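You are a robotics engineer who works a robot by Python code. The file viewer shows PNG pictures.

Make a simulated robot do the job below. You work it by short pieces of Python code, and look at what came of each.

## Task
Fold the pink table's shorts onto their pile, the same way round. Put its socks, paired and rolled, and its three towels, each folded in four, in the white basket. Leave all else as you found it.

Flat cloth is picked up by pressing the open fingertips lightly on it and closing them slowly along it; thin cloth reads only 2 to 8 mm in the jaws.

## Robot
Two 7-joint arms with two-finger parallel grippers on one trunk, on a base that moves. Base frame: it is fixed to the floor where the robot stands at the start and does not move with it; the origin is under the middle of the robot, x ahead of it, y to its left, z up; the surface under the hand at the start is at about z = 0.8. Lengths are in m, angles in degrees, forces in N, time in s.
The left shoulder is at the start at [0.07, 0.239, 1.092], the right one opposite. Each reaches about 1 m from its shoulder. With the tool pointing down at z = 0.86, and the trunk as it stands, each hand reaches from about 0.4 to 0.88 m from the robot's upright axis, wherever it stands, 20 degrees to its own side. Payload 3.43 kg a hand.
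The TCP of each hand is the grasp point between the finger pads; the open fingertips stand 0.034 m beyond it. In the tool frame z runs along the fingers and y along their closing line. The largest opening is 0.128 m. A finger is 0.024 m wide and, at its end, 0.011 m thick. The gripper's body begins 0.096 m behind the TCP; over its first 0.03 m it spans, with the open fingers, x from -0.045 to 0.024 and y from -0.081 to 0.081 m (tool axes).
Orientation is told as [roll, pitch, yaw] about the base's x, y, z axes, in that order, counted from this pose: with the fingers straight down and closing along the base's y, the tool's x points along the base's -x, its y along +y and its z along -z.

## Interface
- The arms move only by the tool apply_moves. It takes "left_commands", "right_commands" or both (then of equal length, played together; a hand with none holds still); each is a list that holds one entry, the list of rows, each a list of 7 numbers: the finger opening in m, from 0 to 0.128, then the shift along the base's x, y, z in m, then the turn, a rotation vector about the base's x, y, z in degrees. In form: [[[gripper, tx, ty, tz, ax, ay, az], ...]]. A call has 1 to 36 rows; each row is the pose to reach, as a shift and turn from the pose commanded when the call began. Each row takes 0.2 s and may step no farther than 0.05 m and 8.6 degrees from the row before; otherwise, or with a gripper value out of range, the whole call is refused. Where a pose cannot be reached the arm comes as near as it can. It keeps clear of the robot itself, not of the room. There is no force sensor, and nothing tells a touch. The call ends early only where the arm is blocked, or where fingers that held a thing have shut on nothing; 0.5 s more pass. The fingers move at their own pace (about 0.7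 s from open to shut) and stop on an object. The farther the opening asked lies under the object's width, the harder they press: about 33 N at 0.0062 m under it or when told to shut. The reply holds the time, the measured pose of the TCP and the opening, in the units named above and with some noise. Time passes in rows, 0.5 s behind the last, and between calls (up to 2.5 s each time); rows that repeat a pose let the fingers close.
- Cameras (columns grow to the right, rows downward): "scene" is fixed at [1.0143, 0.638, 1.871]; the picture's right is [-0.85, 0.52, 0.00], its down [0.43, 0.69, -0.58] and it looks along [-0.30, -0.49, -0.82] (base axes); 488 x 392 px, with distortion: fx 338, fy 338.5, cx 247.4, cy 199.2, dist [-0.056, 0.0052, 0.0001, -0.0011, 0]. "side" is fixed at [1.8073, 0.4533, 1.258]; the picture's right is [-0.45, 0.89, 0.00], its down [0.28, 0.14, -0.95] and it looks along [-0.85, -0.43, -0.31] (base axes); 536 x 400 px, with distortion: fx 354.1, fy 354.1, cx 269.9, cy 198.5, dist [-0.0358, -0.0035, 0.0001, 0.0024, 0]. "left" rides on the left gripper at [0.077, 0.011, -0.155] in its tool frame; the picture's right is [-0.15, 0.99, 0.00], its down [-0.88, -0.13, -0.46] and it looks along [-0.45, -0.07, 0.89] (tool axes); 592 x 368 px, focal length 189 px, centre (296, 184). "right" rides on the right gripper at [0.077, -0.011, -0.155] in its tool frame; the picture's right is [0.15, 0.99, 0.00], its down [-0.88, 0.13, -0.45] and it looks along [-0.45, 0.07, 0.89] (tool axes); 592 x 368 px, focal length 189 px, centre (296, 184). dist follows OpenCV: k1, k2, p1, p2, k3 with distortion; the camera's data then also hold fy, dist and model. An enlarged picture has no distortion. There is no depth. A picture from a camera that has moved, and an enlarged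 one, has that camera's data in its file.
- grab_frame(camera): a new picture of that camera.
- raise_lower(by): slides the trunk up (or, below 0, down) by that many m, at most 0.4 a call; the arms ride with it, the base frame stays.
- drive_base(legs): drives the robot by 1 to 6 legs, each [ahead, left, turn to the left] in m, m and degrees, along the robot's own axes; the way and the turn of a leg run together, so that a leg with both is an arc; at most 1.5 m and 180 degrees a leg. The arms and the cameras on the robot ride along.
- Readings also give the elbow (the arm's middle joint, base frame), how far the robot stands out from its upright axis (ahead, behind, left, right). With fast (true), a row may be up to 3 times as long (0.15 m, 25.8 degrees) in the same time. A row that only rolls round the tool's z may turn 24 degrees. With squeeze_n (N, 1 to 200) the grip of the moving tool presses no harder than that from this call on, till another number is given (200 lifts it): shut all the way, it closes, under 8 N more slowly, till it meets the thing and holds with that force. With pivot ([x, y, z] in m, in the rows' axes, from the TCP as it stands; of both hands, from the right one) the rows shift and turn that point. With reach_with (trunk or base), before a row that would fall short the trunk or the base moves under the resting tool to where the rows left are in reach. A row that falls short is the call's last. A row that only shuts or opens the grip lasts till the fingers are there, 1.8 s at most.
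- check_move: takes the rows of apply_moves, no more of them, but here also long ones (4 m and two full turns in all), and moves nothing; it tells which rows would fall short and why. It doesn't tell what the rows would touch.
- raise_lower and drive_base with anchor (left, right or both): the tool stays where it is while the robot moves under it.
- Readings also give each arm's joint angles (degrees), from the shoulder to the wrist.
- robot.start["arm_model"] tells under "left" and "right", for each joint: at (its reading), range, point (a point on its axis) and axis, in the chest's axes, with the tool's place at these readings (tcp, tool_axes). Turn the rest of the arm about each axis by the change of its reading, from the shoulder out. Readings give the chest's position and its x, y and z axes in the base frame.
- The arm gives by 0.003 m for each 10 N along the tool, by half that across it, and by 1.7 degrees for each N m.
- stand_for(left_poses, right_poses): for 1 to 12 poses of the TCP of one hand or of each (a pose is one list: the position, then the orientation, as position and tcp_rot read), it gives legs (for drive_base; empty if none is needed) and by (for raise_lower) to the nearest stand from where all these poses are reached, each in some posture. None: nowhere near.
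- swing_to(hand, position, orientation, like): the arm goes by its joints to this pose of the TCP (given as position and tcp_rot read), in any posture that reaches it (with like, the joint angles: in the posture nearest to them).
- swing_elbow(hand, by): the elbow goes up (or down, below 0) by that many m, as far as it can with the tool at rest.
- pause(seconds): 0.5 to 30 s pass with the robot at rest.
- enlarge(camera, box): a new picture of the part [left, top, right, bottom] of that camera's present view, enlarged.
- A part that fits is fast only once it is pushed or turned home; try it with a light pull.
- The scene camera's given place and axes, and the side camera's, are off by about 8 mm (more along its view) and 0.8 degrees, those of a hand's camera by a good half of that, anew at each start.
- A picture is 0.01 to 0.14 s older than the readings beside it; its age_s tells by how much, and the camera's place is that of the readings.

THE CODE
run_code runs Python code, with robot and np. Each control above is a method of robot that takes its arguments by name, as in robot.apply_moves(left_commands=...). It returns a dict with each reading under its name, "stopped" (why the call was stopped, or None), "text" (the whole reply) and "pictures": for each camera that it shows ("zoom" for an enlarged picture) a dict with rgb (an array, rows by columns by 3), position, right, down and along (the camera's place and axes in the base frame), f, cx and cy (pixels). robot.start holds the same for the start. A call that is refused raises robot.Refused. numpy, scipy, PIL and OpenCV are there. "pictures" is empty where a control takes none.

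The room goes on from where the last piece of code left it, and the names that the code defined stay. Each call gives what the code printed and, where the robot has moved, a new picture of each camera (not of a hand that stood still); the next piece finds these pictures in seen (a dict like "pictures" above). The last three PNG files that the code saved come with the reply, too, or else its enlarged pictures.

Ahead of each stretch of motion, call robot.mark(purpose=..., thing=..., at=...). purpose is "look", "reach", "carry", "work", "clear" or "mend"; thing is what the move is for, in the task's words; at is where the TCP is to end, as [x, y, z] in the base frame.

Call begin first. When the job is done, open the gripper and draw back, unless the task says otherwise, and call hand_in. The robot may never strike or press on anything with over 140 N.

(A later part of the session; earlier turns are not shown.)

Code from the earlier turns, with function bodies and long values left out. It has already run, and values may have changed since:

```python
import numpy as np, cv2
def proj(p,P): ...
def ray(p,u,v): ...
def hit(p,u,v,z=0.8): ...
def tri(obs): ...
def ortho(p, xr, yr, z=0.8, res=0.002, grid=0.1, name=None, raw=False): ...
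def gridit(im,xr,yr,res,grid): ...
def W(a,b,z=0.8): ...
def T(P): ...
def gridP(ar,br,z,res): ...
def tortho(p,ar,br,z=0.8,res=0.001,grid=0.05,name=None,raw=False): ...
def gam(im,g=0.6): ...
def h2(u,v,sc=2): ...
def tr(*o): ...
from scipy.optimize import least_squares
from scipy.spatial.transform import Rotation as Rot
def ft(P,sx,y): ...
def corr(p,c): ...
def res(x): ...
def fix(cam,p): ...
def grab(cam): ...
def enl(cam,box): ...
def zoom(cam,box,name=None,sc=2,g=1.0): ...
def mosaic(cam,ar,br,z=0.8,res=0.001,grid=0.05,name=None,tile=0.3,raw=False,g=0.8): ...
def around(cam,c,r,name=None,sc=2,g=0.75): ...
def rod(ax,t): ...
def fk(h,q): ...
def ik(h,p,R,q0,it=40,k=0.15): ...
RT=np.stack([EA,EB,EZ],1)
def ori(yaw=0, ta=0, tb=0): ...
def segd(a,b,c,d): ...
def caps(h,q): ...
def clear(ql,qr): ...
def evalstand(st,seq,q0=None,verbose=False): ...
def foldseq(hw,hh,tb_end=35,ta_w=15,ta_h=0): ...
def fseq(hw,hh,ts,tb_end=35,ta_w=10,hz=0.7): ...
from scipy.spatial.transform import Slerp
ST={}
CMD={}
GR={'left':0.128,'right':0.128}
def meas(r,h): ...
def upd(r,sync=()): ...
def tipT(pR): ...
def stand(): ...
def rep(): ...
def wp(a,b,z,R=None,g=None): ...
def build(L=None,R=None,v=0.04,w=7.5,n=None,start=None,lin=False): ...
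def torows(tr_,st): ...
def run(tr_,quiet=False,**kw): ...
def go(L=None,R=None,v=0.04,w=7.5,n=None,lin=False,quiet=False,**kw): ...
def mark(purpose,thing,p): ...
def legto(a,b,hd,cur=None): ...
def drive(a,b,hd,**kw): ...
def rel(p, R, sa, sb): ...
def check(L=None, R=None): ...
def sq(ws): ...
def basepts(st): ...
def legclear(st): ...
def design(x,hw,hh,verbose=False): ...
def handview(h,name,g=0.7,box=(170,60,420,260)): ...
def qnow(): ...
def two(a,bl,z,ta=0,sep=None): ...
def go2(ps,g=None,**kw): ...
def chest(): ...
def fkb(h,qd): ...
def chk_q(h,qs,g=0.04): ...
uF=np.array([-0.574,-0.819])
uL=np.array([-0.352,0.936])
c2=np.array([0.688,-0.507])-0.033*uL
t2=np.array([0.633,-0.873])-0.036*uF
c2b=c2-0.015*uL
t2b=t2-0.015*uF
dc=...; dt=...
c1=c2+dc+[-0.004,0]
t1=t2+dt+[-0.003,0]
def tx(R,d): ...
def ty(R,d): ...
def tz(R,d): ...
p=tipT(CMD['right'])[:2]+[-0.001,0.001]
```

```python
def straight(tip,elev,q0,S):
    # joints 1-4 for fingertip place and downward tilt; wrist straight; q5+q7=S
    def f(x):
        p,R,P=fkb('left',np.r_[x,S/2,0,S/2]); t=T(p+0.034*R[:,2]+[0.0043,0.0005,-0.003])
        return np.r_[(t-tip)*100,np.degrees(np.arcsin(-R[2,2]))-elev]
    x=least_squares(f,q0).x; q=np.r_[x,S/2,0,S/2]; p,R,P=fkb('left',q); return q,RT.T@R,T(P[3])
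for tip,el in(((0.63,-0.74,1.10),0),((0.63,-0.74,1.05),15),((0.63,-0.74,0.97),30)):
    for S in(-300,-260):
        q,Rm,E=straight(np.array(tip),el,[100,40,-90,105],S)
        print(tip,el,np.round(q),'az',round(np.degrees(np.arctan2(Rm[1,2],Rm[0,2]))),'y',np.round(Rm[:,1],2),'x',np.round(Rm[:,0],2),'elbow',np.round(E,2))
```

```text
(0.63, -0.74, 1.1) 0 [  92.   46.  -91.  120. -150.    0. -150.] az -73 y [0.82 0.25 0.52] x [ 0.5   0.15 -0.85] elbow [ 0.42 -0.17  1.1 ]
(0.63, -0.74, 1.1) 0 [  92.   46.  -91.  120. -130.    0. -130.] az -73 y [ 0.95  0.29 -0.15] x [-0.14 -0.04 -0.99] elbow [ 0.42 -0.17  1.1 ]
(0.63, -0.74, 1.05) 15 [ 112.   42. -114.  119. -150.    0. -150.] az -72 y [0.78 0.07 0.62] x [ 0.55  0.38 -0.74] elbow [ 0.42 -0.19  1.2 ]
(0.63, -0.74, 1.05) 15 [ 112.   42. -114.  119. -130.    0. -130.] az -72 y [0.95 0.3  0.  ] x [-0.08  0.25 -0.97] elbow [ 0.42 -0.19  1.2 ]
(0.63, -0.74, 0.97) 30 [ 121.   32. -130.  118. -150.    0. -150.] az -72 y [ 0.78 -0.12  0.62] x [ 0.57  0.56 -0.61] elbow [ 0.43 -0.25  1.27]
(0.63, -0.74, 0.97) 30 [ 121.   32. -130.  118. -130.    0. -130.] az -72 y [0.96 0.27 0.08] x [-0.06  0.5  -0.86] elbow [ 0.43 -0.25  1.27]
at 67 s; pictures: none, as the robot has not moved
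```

```python
qA,RA,_=straight(np.array([0.63,-0.74,1.14]),0,[100,40,-90,105],-269)
axA=RA[:,2]; azA=np.degrees(np.arctan2(axA[1],axA[0])); print(np.round(qA),np.round(RA,2),azA)
Rc=RT.T@CMD['left'][1]; sl=Slerp([0,1],Rot.from_matrix(np.array([Rc,RA])))
print('turn',np.degrees((Rot.from_matrix(RA)*Rot.from_matrix(Rc).inv()).magnitude()))
q0=np.array(ST['left_joint angles'])
Ls=[(RT.T@fkb('left',q0+(qA-q0)*t)[1]) for t in(0.33,0.66)]
Lw=[wp(0.565,-0.56,1.0,Ls[0],0.05),wp(0.60,-0.65,1.10,Ls[1]),wp(0.63,-0.74,1.14,RA,0.055)]
pr=np.array([0.63,-0.74,0])+0.085*axA
Rw=[wp(0.535,-0.825,0.89,ori(-42)),wp(0.60,-0.825,1.04,tx(ori(-58),6)),wp(pr[0],pr[1],1.163,tx(ori(azA),14))]
print(np.round(tx(ori(azA),14)[:,2],2))
```

```text
[  99.   46.  -93.  119. -134.    0. -134.] [[ 0.1   0.95  0.3 ]
 [ 0.03  0.29 -0.96]
 [-0.99  0.11 -0.  ]] -72.83137474405314
turn 125.6041656609866
[-0.23 -0.07 -0.97]
at 67 s; pictures: none, as the robot has not moved
```

```python
Rw=[wp(0.535,-0.825,0.89,ori(-42)),wp(0.60,-0.825,1.04,tx(ori(-58),-6)),wp(pr[0],pr[1],1.163,tx(ori(azA),-14))]
def checktr(tr_):
    n=len(next(iter(tr_.values()))); idx=np.unique(np.linspace(0,n-1,min(n,36)).astype(int))
    return robot.check_move(**{h+'_commands':[[[float(x) for x in row] for row in torows([t[i] for i in idx],CMD[h])[0]]] for h,t in tr_.items()})['text']
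tr_=build(Lw,Rw,v=0.035,w=8.3); txt=checktr(tr_); print(len(tr_['left']),txt)
if 'every row' in txt:
    mark('work','socks',(pr[0],pr[1],1.163))
    run(tr_)
    around('side',(0.63,-0.75,1.02),0.36,'z3.png',g=0.7);around('scene',(0.63,-0.77,1.02),0.3,'z2.png',g=0.7)
```

```text
17 every row is in reach
left tip [ 0.6311 -0.7394  1.1402] cmd [ 0.63 -0.74  1.14] w 0.0557 dir [ 0.29 -0.96  0.  ] q [99, 46, -93, 119, -107, 0, -163]
right tip [ 0.6552 -0.8215  1.1632] cmd [ 0.6551 -0.8212  1.163 ] w 0.0062 dir [ 0.23  0.07 -0.97] q [124, 29, -89, 88, -70, 98, -45]
t 71.1 stand [ 0.03 -0.7   0.3 ] chest z 1.092 stopped None
at 72 s; pictures: scene, right, left, side, z3.png, z2.png
```

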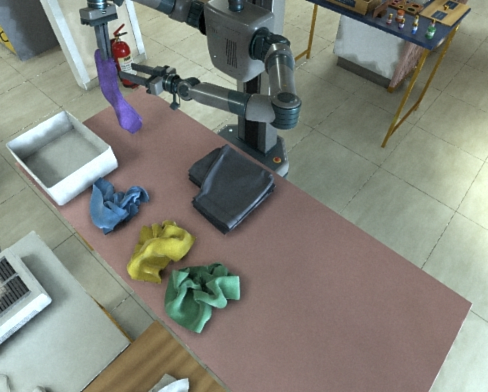

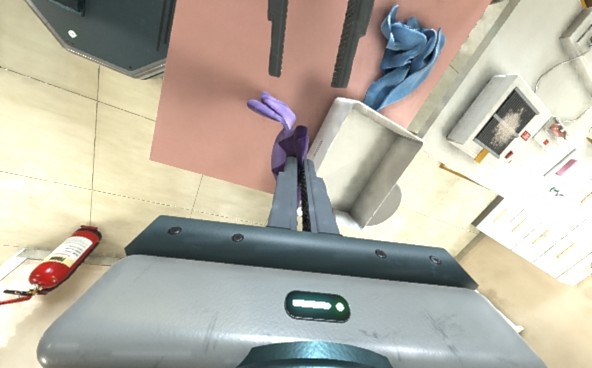

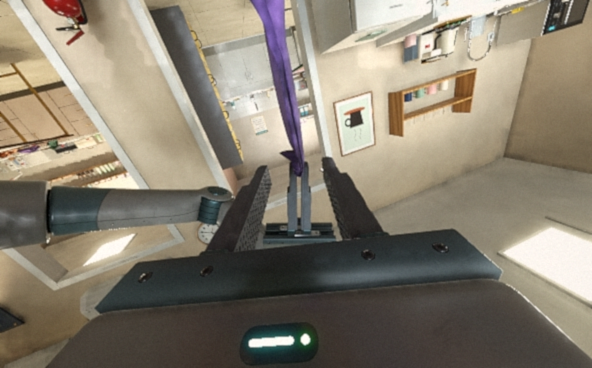

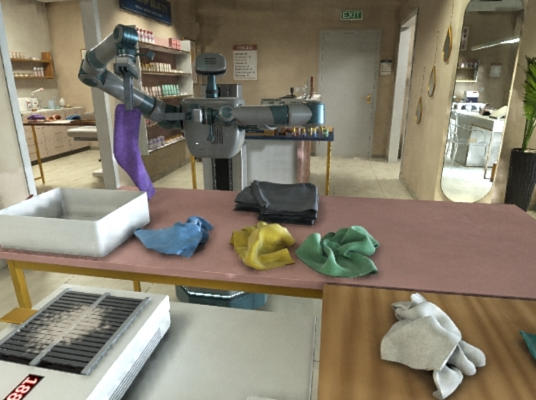

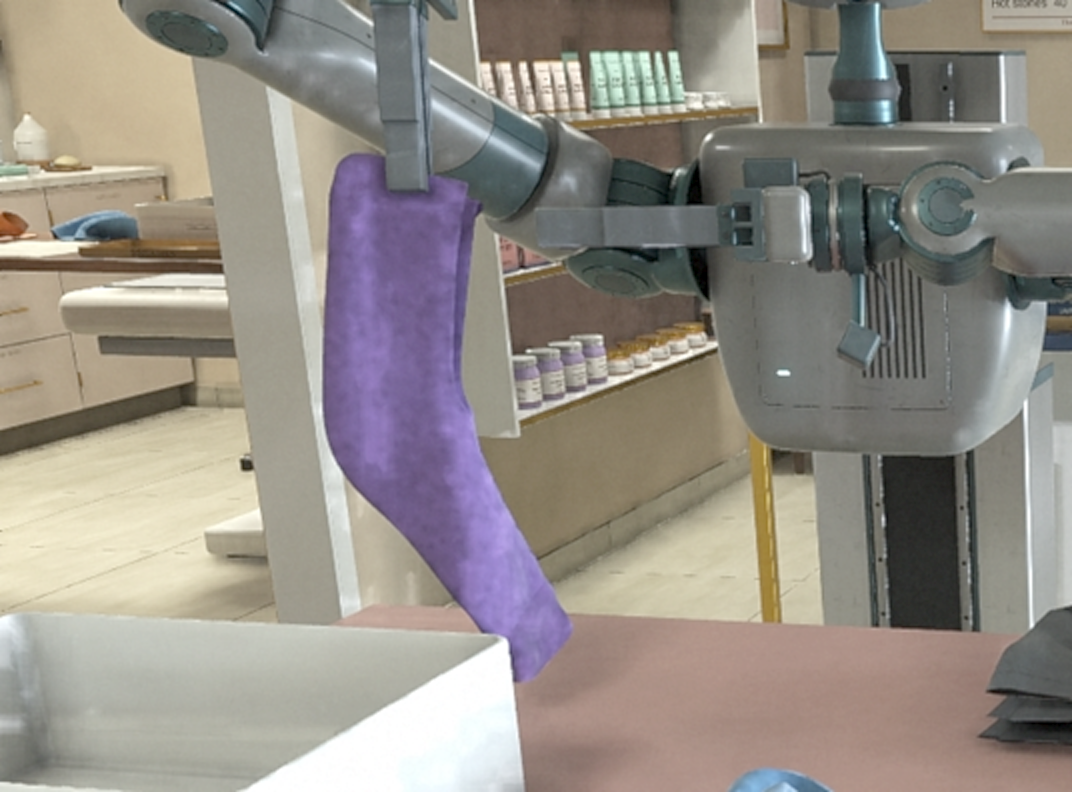

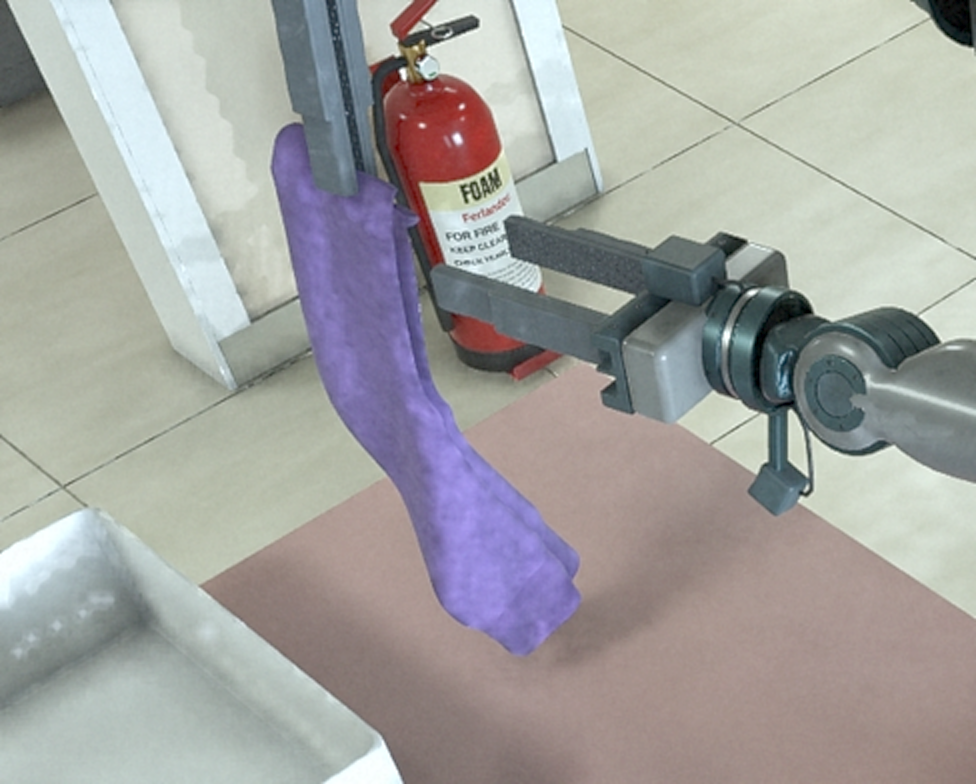

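```python
def windpose(S,elev,tip):
    q,Rm,E=straight(np.array(tip),elev,[100,40,-95,115],S); return Rm
def windtr(Ss,els,zs,gs,step=14,ab=(0.63,-0.74)):
    n=int(np.ceil(abs(Ss[-1]-Ss[0])/step)); out=[]
    for S in np.linspace(Ss[0],Ss[-1],n+1)[1:]:
        tip=(ab[0],ab[1],np.interp(S,Ss,zs)); Rb=RT@windpose(S,np.interp(S,Ss,els),tip)
        out.append((RT@np.array(tip)-0.034*Rb[:,2],Rb,float(np.interp(S,Ss,gs))))
    return {'left':out}
wt=windtr([-269,-120,60,320],[0,0,25,30],[1.14,1.14,1.05,1.0],[0.05]*4,step=17)
print(len(wt['left']),checktr(wt))
pr=np.array([0.63,-0.74,0])-0.03*axA
tr_=build(R=[wp(pr[0],pr[1],1.163)],v=0.025); txt=checktr(tr_); print(txt)
if 'every row' in txt:
    mark('work','socks',(pr[0],pr[1],1.163))
    run(tr_,quiet=True)
    around('side',(0.63,-0.72,1.12),0.15,'z3.png',g=0.7);handview('left','z2.png',box=(200,60,400,230),g=0.7)
```

```text
35 left hand would fall short: row 11, 12, 13, 14, 15, 16, 17, 33, 34, 35 (row 11: joint 5, 7 at its end (1 is at the shoulder); short by 0.004 m and 109.0 degrees; another posture of the arm reaches the last pose; with reach_with the robot looks for a place from which the rows are in reach)
every row is in reach
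at 76 s; pictures: scene, right, side, z3.png, z2.png
```

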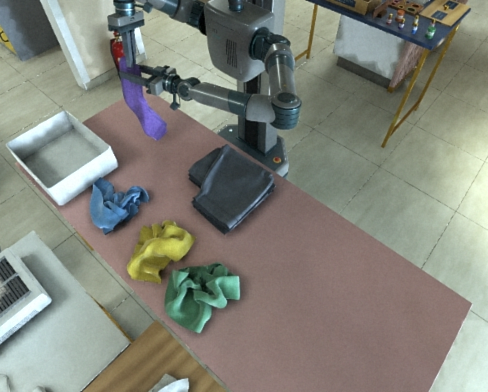

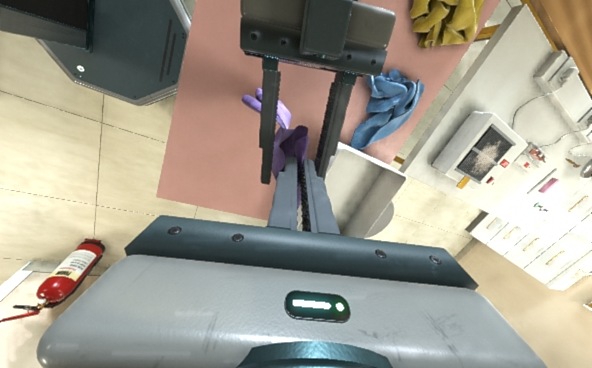

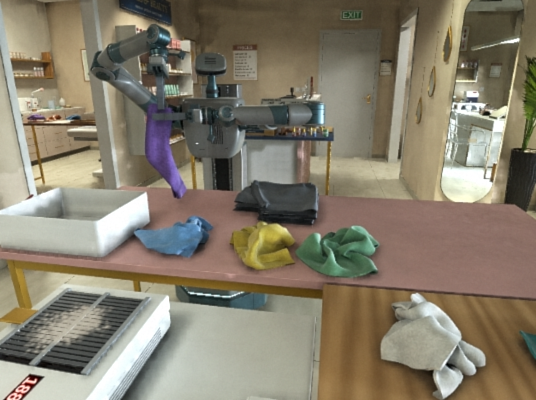

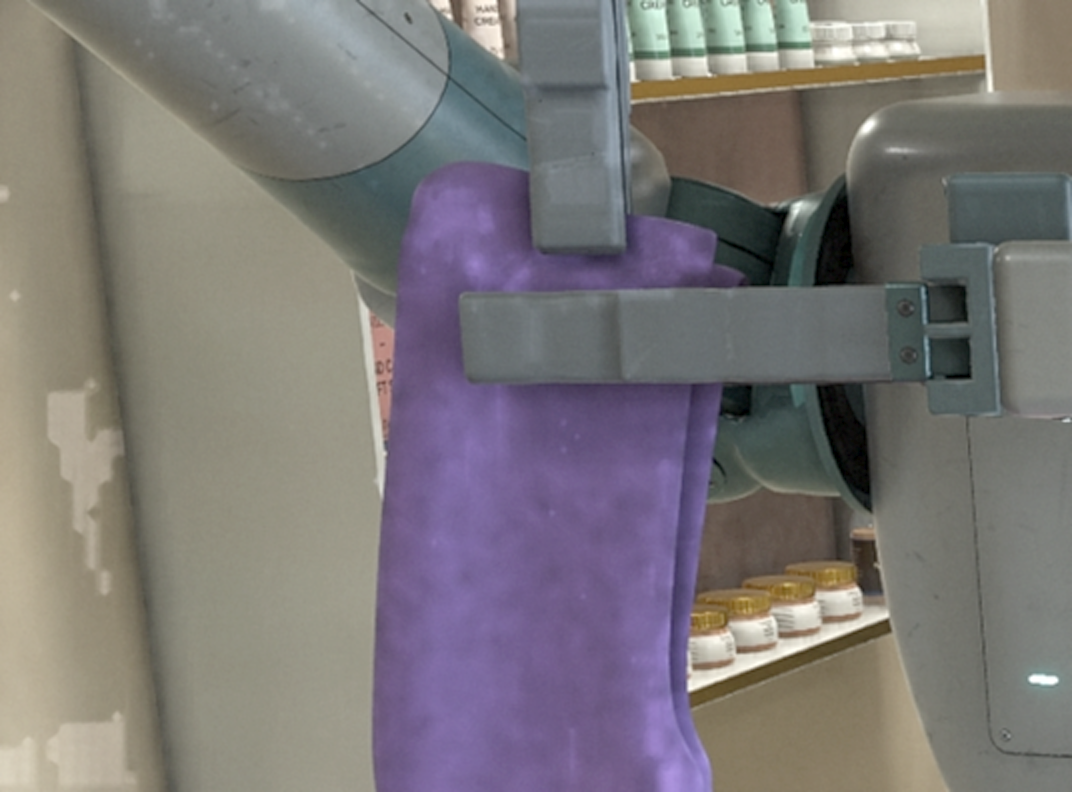

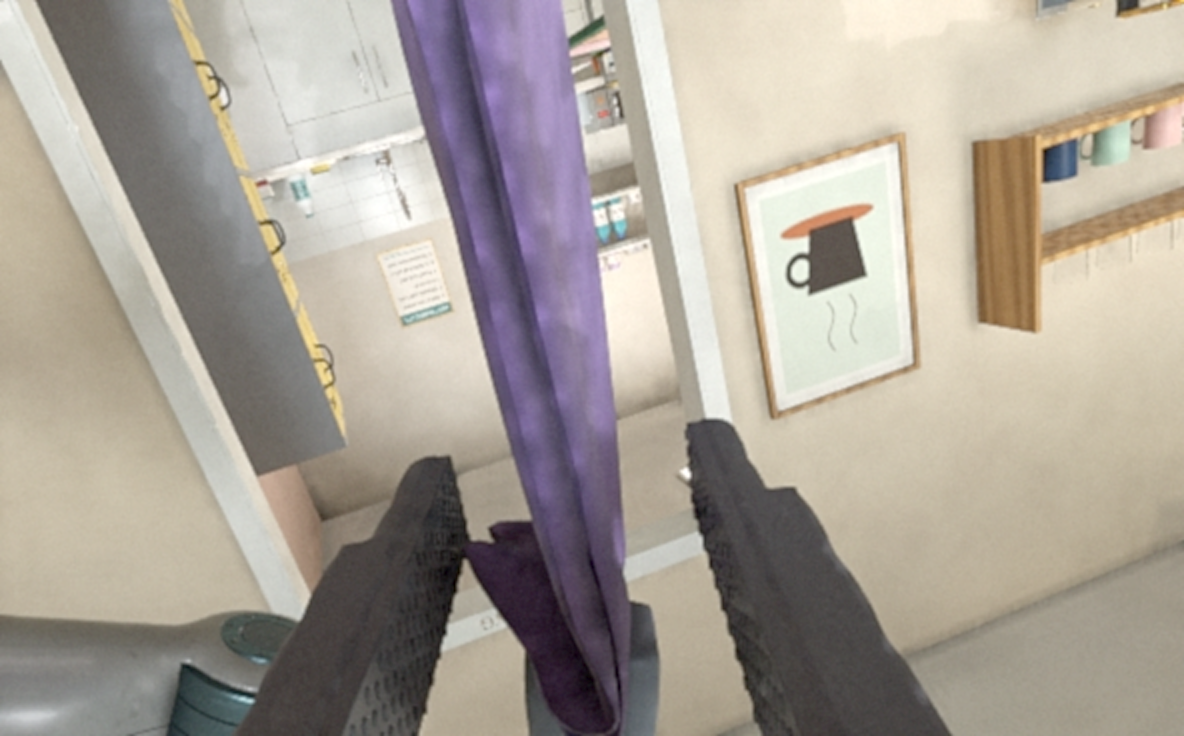

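```python
Ra=fkb('left',[99,46,-93,119,-107,0,-163])[1];Rb_=fkb('left',[99,46,-93,119,-107,0,-153])[1]
axr=Rot.from_matrix(Rb_@Ra.T).as_rotvec();axr/=np.linalg.norm(axr); zt=CMD['left'][1][:,2]; sg=np.sign(axr@zt); print(sg,ST['left_joint angles'])
rows=[[0.05,0,0,0]+[float(x) for x in sg*zt*d] for d in np.arange(20,641,20)]
print(robot.check_move(left_commands=[rows])['text'])
```

```text
-1.0 [98.8, 46.1, -93.2, 119.2, -106.7, -0.3, -162.8]
Traceback (most recent call last):
  File "code42", line 5, in <module>
    print(robot.check_move(left_commands=[rows])['text'])
          ~~~~~~~~~~~~~~~~^^^^^^^^^^^^^^^^^^^^^^
Refused: 415.1585245195619 is not a number from -400 to 400
at 76 s; pictures: none, as the robot has not moved
```

```python
dmax=398/np.abs(zt).max(); print(dmax)
rows=[[0.05,0,0,0]+[float(x) for x in sg*zt*d] for d in np.linspace(0,dmax,25)[1:]]
print(robot.check_move(left_commands=[rows])['text'])
```

```text
479.3349726596383
every row is in reach
at 78 s; pictures: scene, side
```

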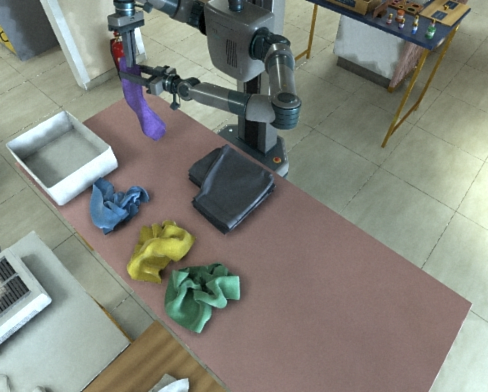

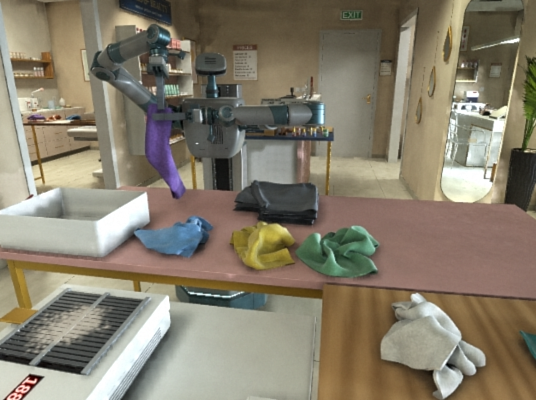

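```python
mark('work','socks',(0.63,-0.74,1.106))
go(L=[wp(0.63,-0.74,1.14,g=0),None],n=[4,1],quiet=True)
print(ST['left_gripper_width'])
if ST['left_gripper_width']>0.002:
    mark('clear','socks',(0.66,-0.86,1.19))
    go(R=[wp(pr[0],pr[1],1.168,g=0.035),wp(pr[0]+0.003,pr[1]-0.02,1.205,g=0.05),wp(0.655,-0.86,1.19,g=0.075)],n=[2,2,3],quiet=True)
    mark('work','socks',(0.63,-0.74,1.106))
    def roll(deg,step=15,g=None):
        n=int(np.ceil(abs(deg)/step)); p,R=CMD['left']; g0=GR['left']
        return run({'left':[(p,tz(R,-deg*i/n),g0 if g is None else g0+(g-g0)*i/n) for i in range(1,n+1)]})
    roll(170)
    around('side',(0.63,-0.72,1.02),0.28,'z3.png',g=0.7);around('scene',(0.63,-0.72,1.08),0.2,'z2.png',g=0.7)
```

```text
0.0054
left tip [ 0.6303 -0.7403  1.1397] cmd [ 0.63 -0.74  1.14] w 0.0053 dir [ 0.3  -0.96 -0.  ] q [99, 46, -93, 120, -31, 0, -68]
right tip [ 0.6552 -0.8606  1.1898] cmd [ 0.655 -0.86   1.19 ] w 0.075 dir [ 0.23  0.07 -0.97] q [125, 32, -88, 86, -70, 102, -50]
t 85.4 stand [ 0.03 -0.7   0.3 ] chest z 1.0918 stopped None
at 86 s; pictures: scene, right, left, side, z3.png, z2.png
```

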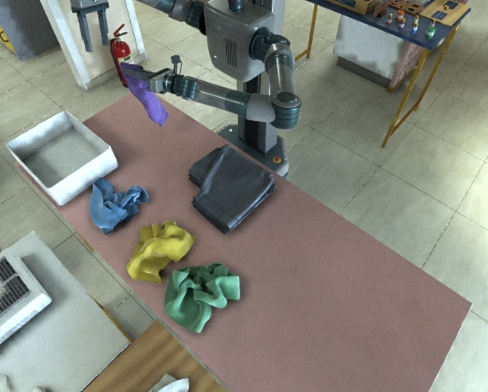

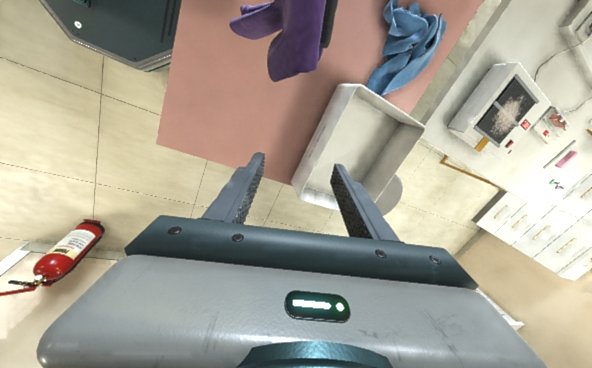

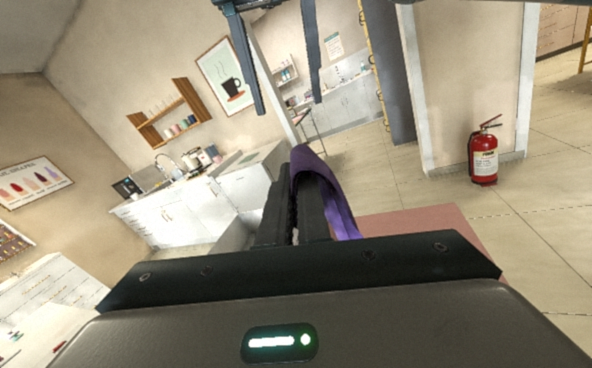

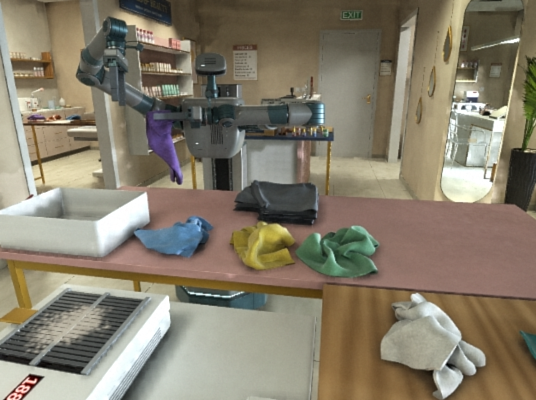

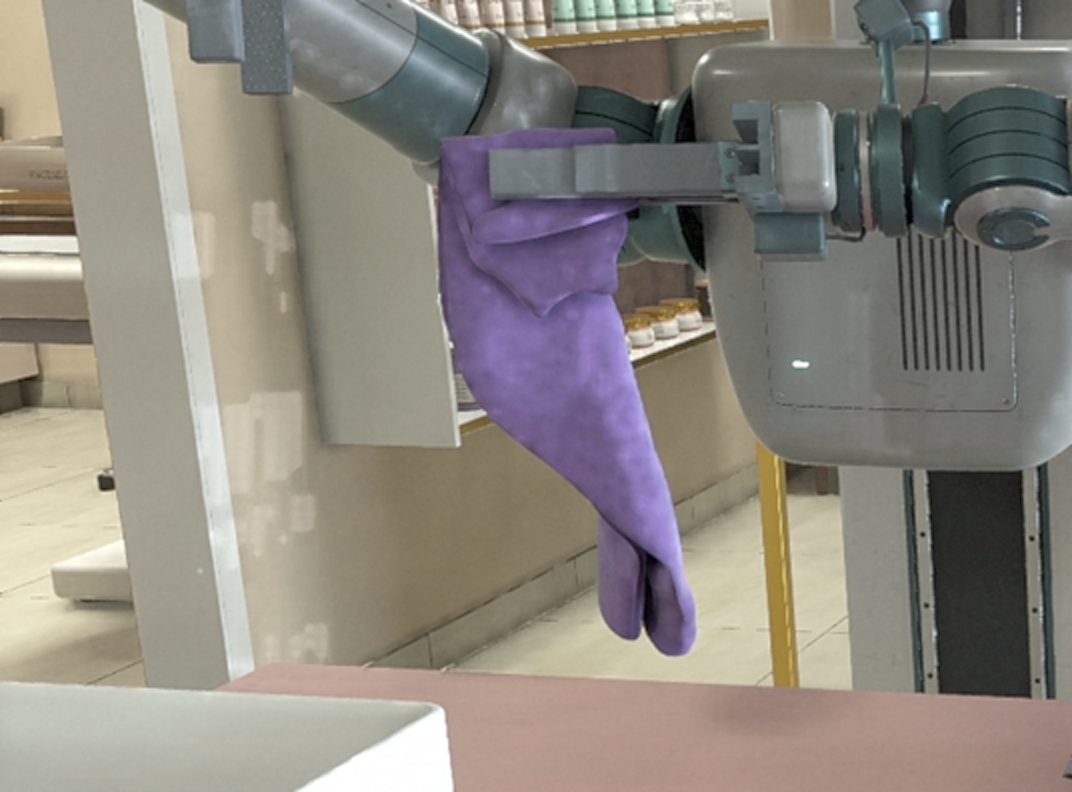

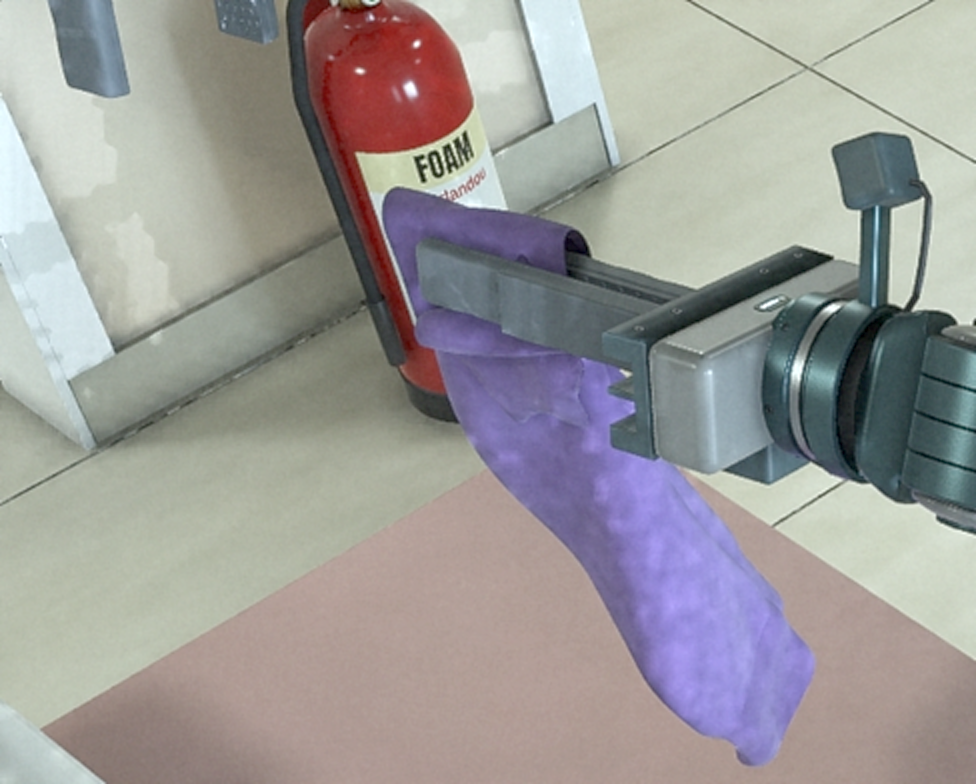

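```python
wt=windtr([-99,-30,70],[0,8,22],[1.14,1.12,1.075],[0,0,0],step=12)
print(np.degrees((Rot.from_matrix(windpose(-99,0,(0.63,-0.74,1.14)))*Rot.from_matrix(RT.T@CMD['left'][1]).inv()).magnitude()))
txt=checktr(wt);print(txt)
if 'every row' in txt:
    mark('work','socks',(0.63,-0.74,1.05))
    run(wt,fast=True)
    around('side',(0.63,-0.72,1.0),0.22,'z3.png',g=0.7);around('scene',(0.63,-0.72,1.04),0.18,'z2.png',g=0.7)
```

```text
0.10219184456724219
every row is in reach
left tip [ 0.6306 -0.7404  1.075 ] cmd [ 0.63  -0.74   1.075] w 0.0051 dir [ 0.32 -0.87 -0.37] q [127, 37, -125, 120, 51, 0, 18]
right tip [ 0.655  -0.8607  1.1899] cmd [ 0.655 -0.86   1.19 ] w 0.075 dir [ 0.23  0.07 -0.97] q [125, 32, -88, 86, -70, 102, -50]
t 91.7 stand [ 0.03 -0.7   0.3 ] chest z 1.0918 stopped None
at 92 s; pictures: scene, left, side, z3.png, z2.png
```

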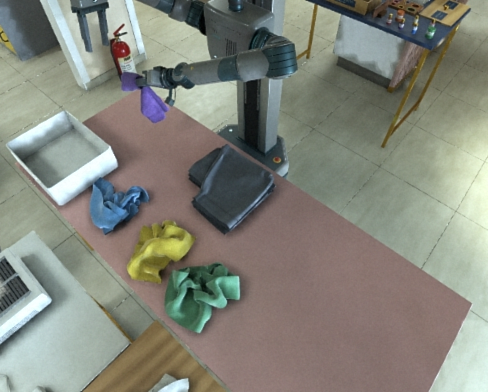

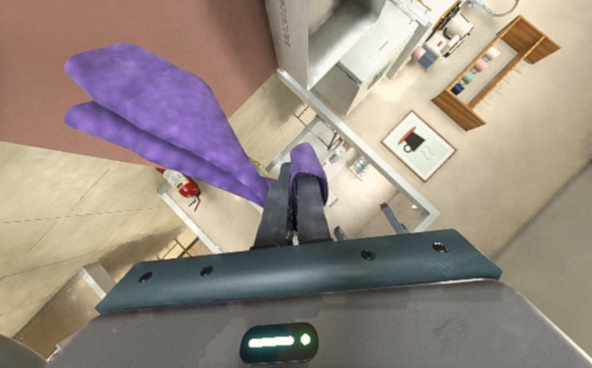

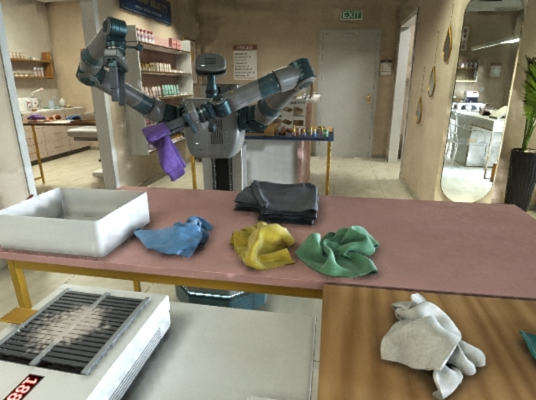

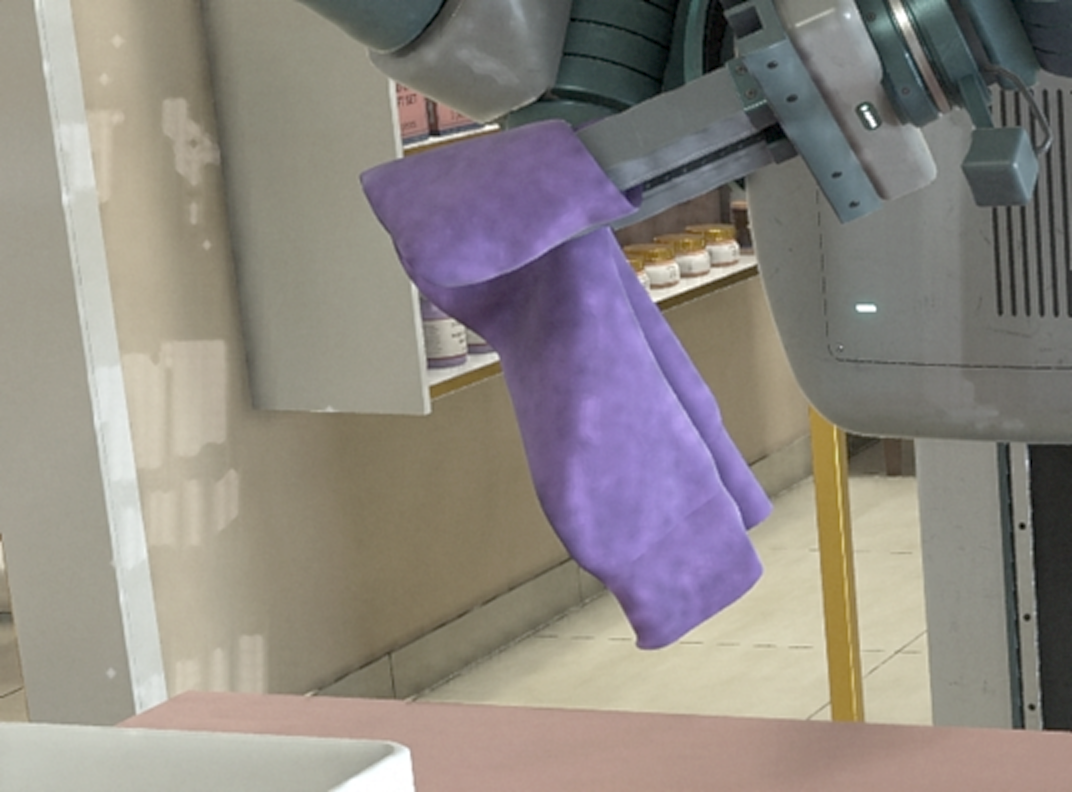

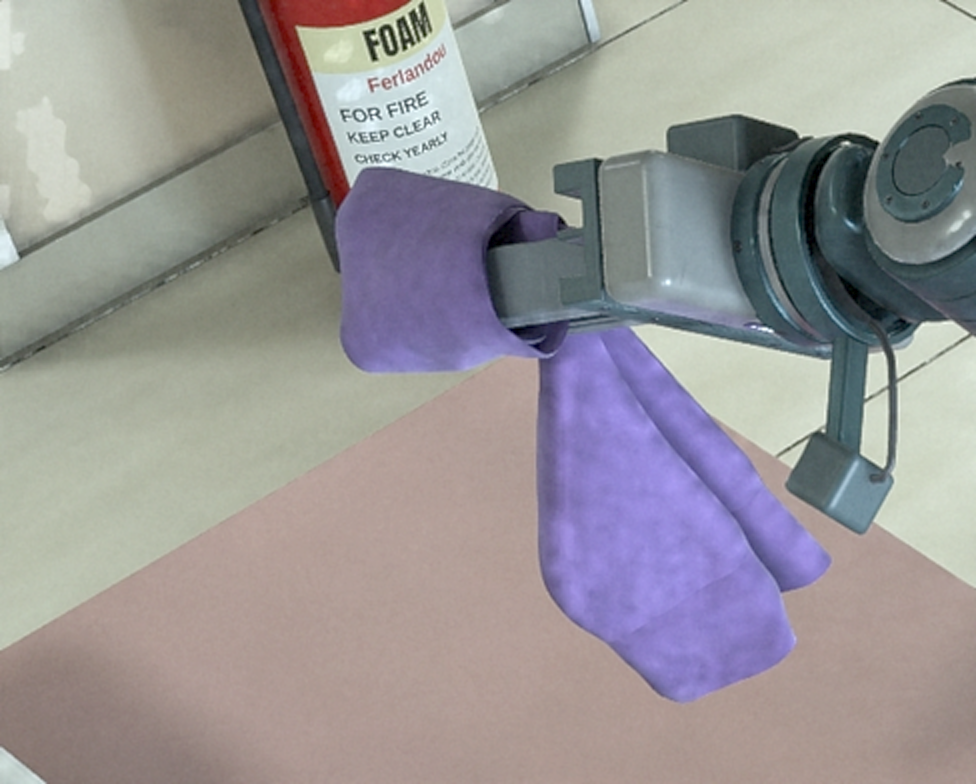

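```python
wt=windtr([70,130,200],[22,25,25],[1.075,1.06,1.05],[0,0,0],step=12)
txt=checktr(wt);print(txt)
if 'every row' in txt:
    mark('work','socks',(0.63,-0.74,1.03))
    run(wt,fast=True)
    around('side',(0.63,-0.72,1.0),0.2,'z3.png',g=0.7);around('scene',(0.63,-0.72,1.03),0.16,'z2.png',g=0.7)
```

```text
every row is in reach
left tip [ 0.6299 -0.7412  1.0498] cmd [ 0.63 -0.74  1.05] w 0.0051 dir [ 0.32 -0.85 -0.42] q [114, 41, -108, 120, 86, -15, 108]
right tip [ 0.6551 -0.8607  1.1898] cmd [ 0.655 -0.86   1.19 ] w 0.075 dir [ 0.23  0.07 -0.97] q [125, 32, -88, 86, -70, 102, -50]
t 96.2 stand [ 0.03 -0.7   0.3 ] chest z 1.092 stopped None
at 97 s; pictures: scene, left, side, z3.png, z2.png
```

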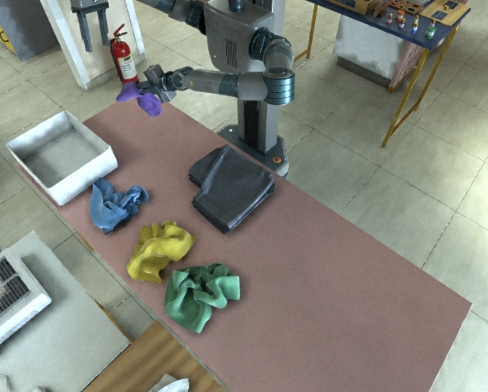

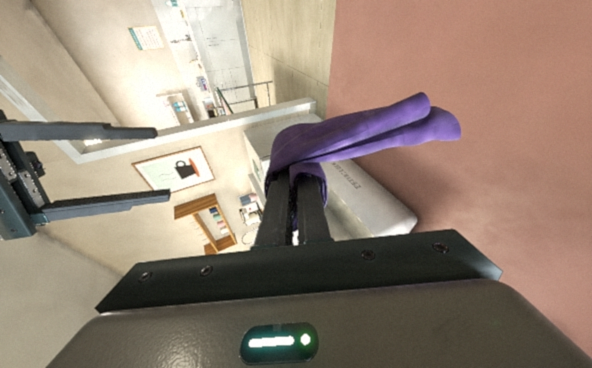

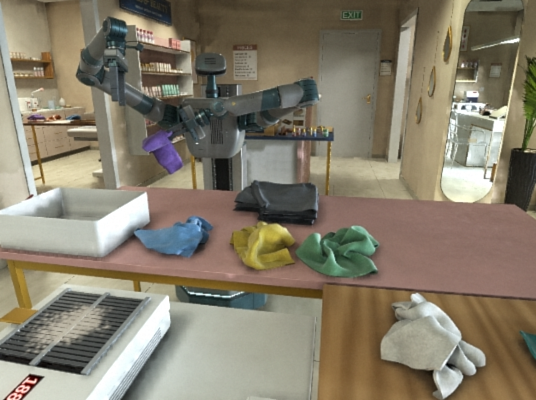

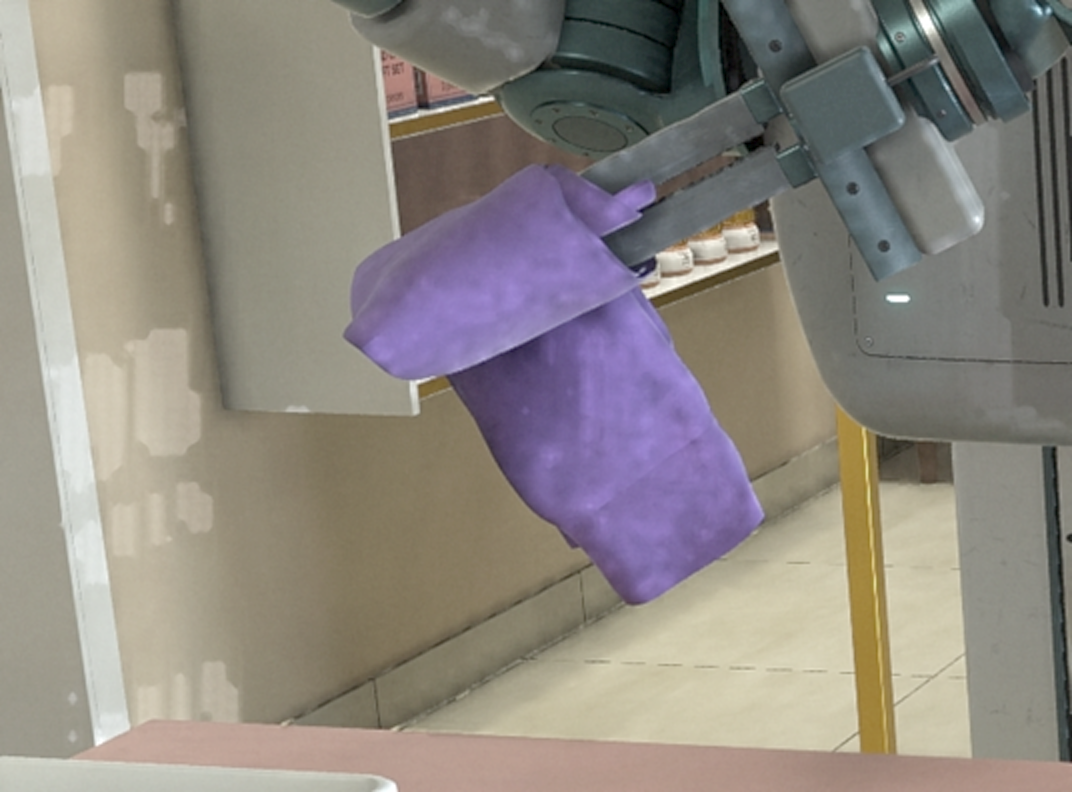

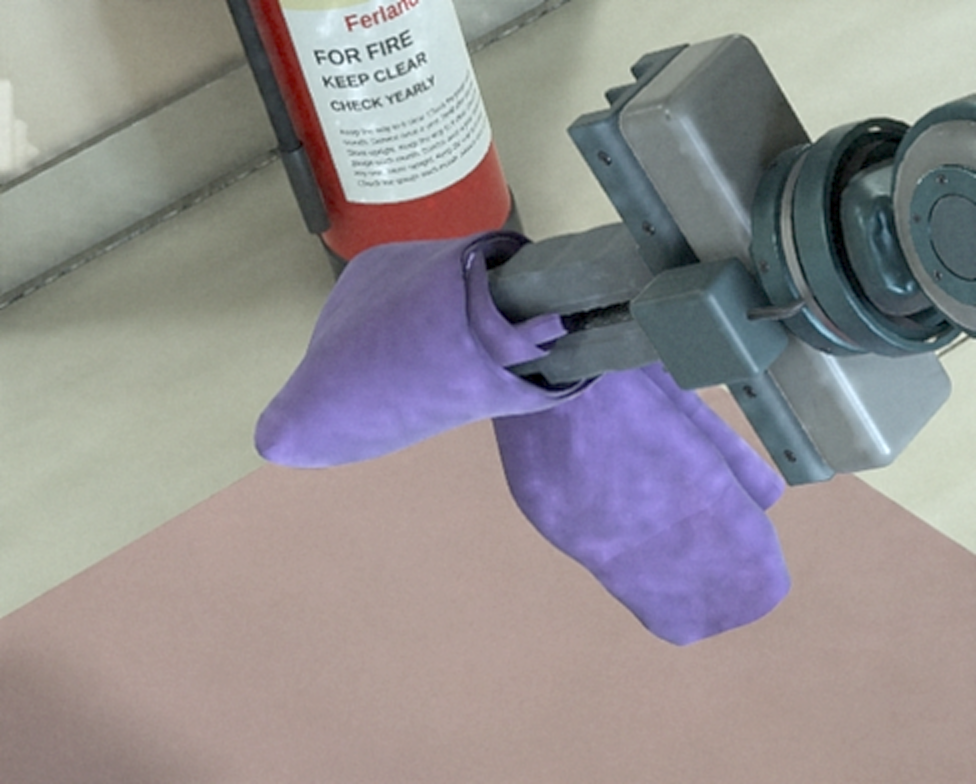

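```python
for e in(25,18,12,8,4,0):
    for Send in(322,305):
        wt=windtr([200,225,Send],[25,e,e],[1.05,1.05,1.05],[0,0,0],step=9); print(e,Send,checktr(wt)[:170])
```

```text
25 322 every row is in reach
25 305 every row is in reach
18 322 every row is in reach
18 305 every row is in reach
12 322 every row is in reach
12 305 every row is in reach
8 322 every row is in reach
8 305 every row is in reach
4 322 every row is in reach
4 305 every row is in reach
0 322 every row is in reach
0 305 every row is in reach
at 97 s; pictures: scene, side
```

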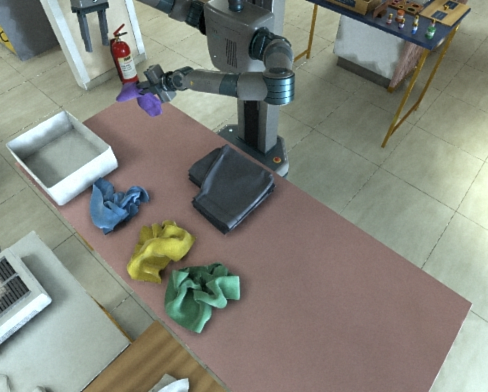

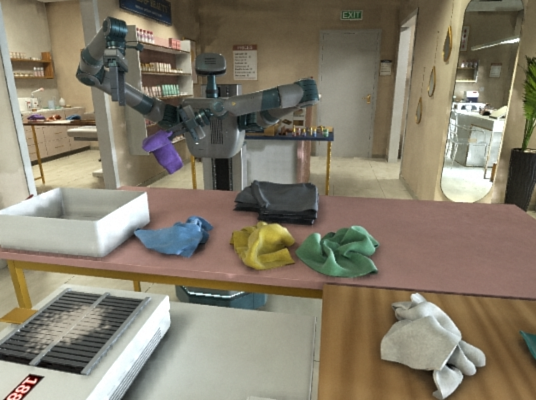

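```python
for Send in(365,355,345,335,328,322):
    wt=windtr([200,260,Send],[25,20,15],[1.05,1.05,1.05],[0,0,0],step=11); txt=checktr(wt); print(Send,txt[:200])
    if 'every row' in txt: break
Send-=4
wt=windtr([200,260,Send],[25,20,15],[1.05,1.05,1.05],[0,0,0],step=11)
mark('work','socks',(0.63,-0.74,1.03))
run(wt,fast=True)
around('side',(0.63,-0.72,1.02),0.16,'z3.png',g=0.7);around('scene',(0.63,-0.72,1.04),0.14,'z2.png',g=0.7);handview('left','z1.png',box=(200,90,420,250),g=0.6)
```

```text
365 left hand would fall short: row 13, 14, 15 (row 13: joint 5, 7 at its end (1 is at the shoulder); short by 0.001 m and 6.0 degrees; another posture of the arm reaches the last pose; with reach_with th
355 left hand would fall short: row 14, 15 (row 14: joint 5, 7 at its end (1 is at the shoulder); short by 0.002 m and 8.0 degrees; another posture of the arm reaches the last pose; with reach_with the ro
345 left hand would fall short: row 14 (row 14: joint 5, 7 at its end (1 is at the shoulder); short by 0.002 m and 8.0 degrees; another posture of the arm reaches the last pose; with reach_with the robot 
335 every row is in reach
left tip [ 0.6296 -0.7416  1.0495] cmd [ 0.63 -0.74  1.05] w 0.005 dir [ 0.29 -0.92 -0.26] q [112, 42, -114, 120, 157, 0, 174]
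right tip [ 0.655  -0.8607  1.1898] cmd [ 0.655 -0.86   1.19 ] w 0.075 dir [ 0.23  0.07 -0.97] q [125, 32, -88, 86, -70, 102, -50]
t 100.1 stand [ 0.03 -0.7   0.3 ] chest z 1.0917 stopped None
at 101 s; pictures: scene, left, side, z3.png, z2.png, z1.png
```

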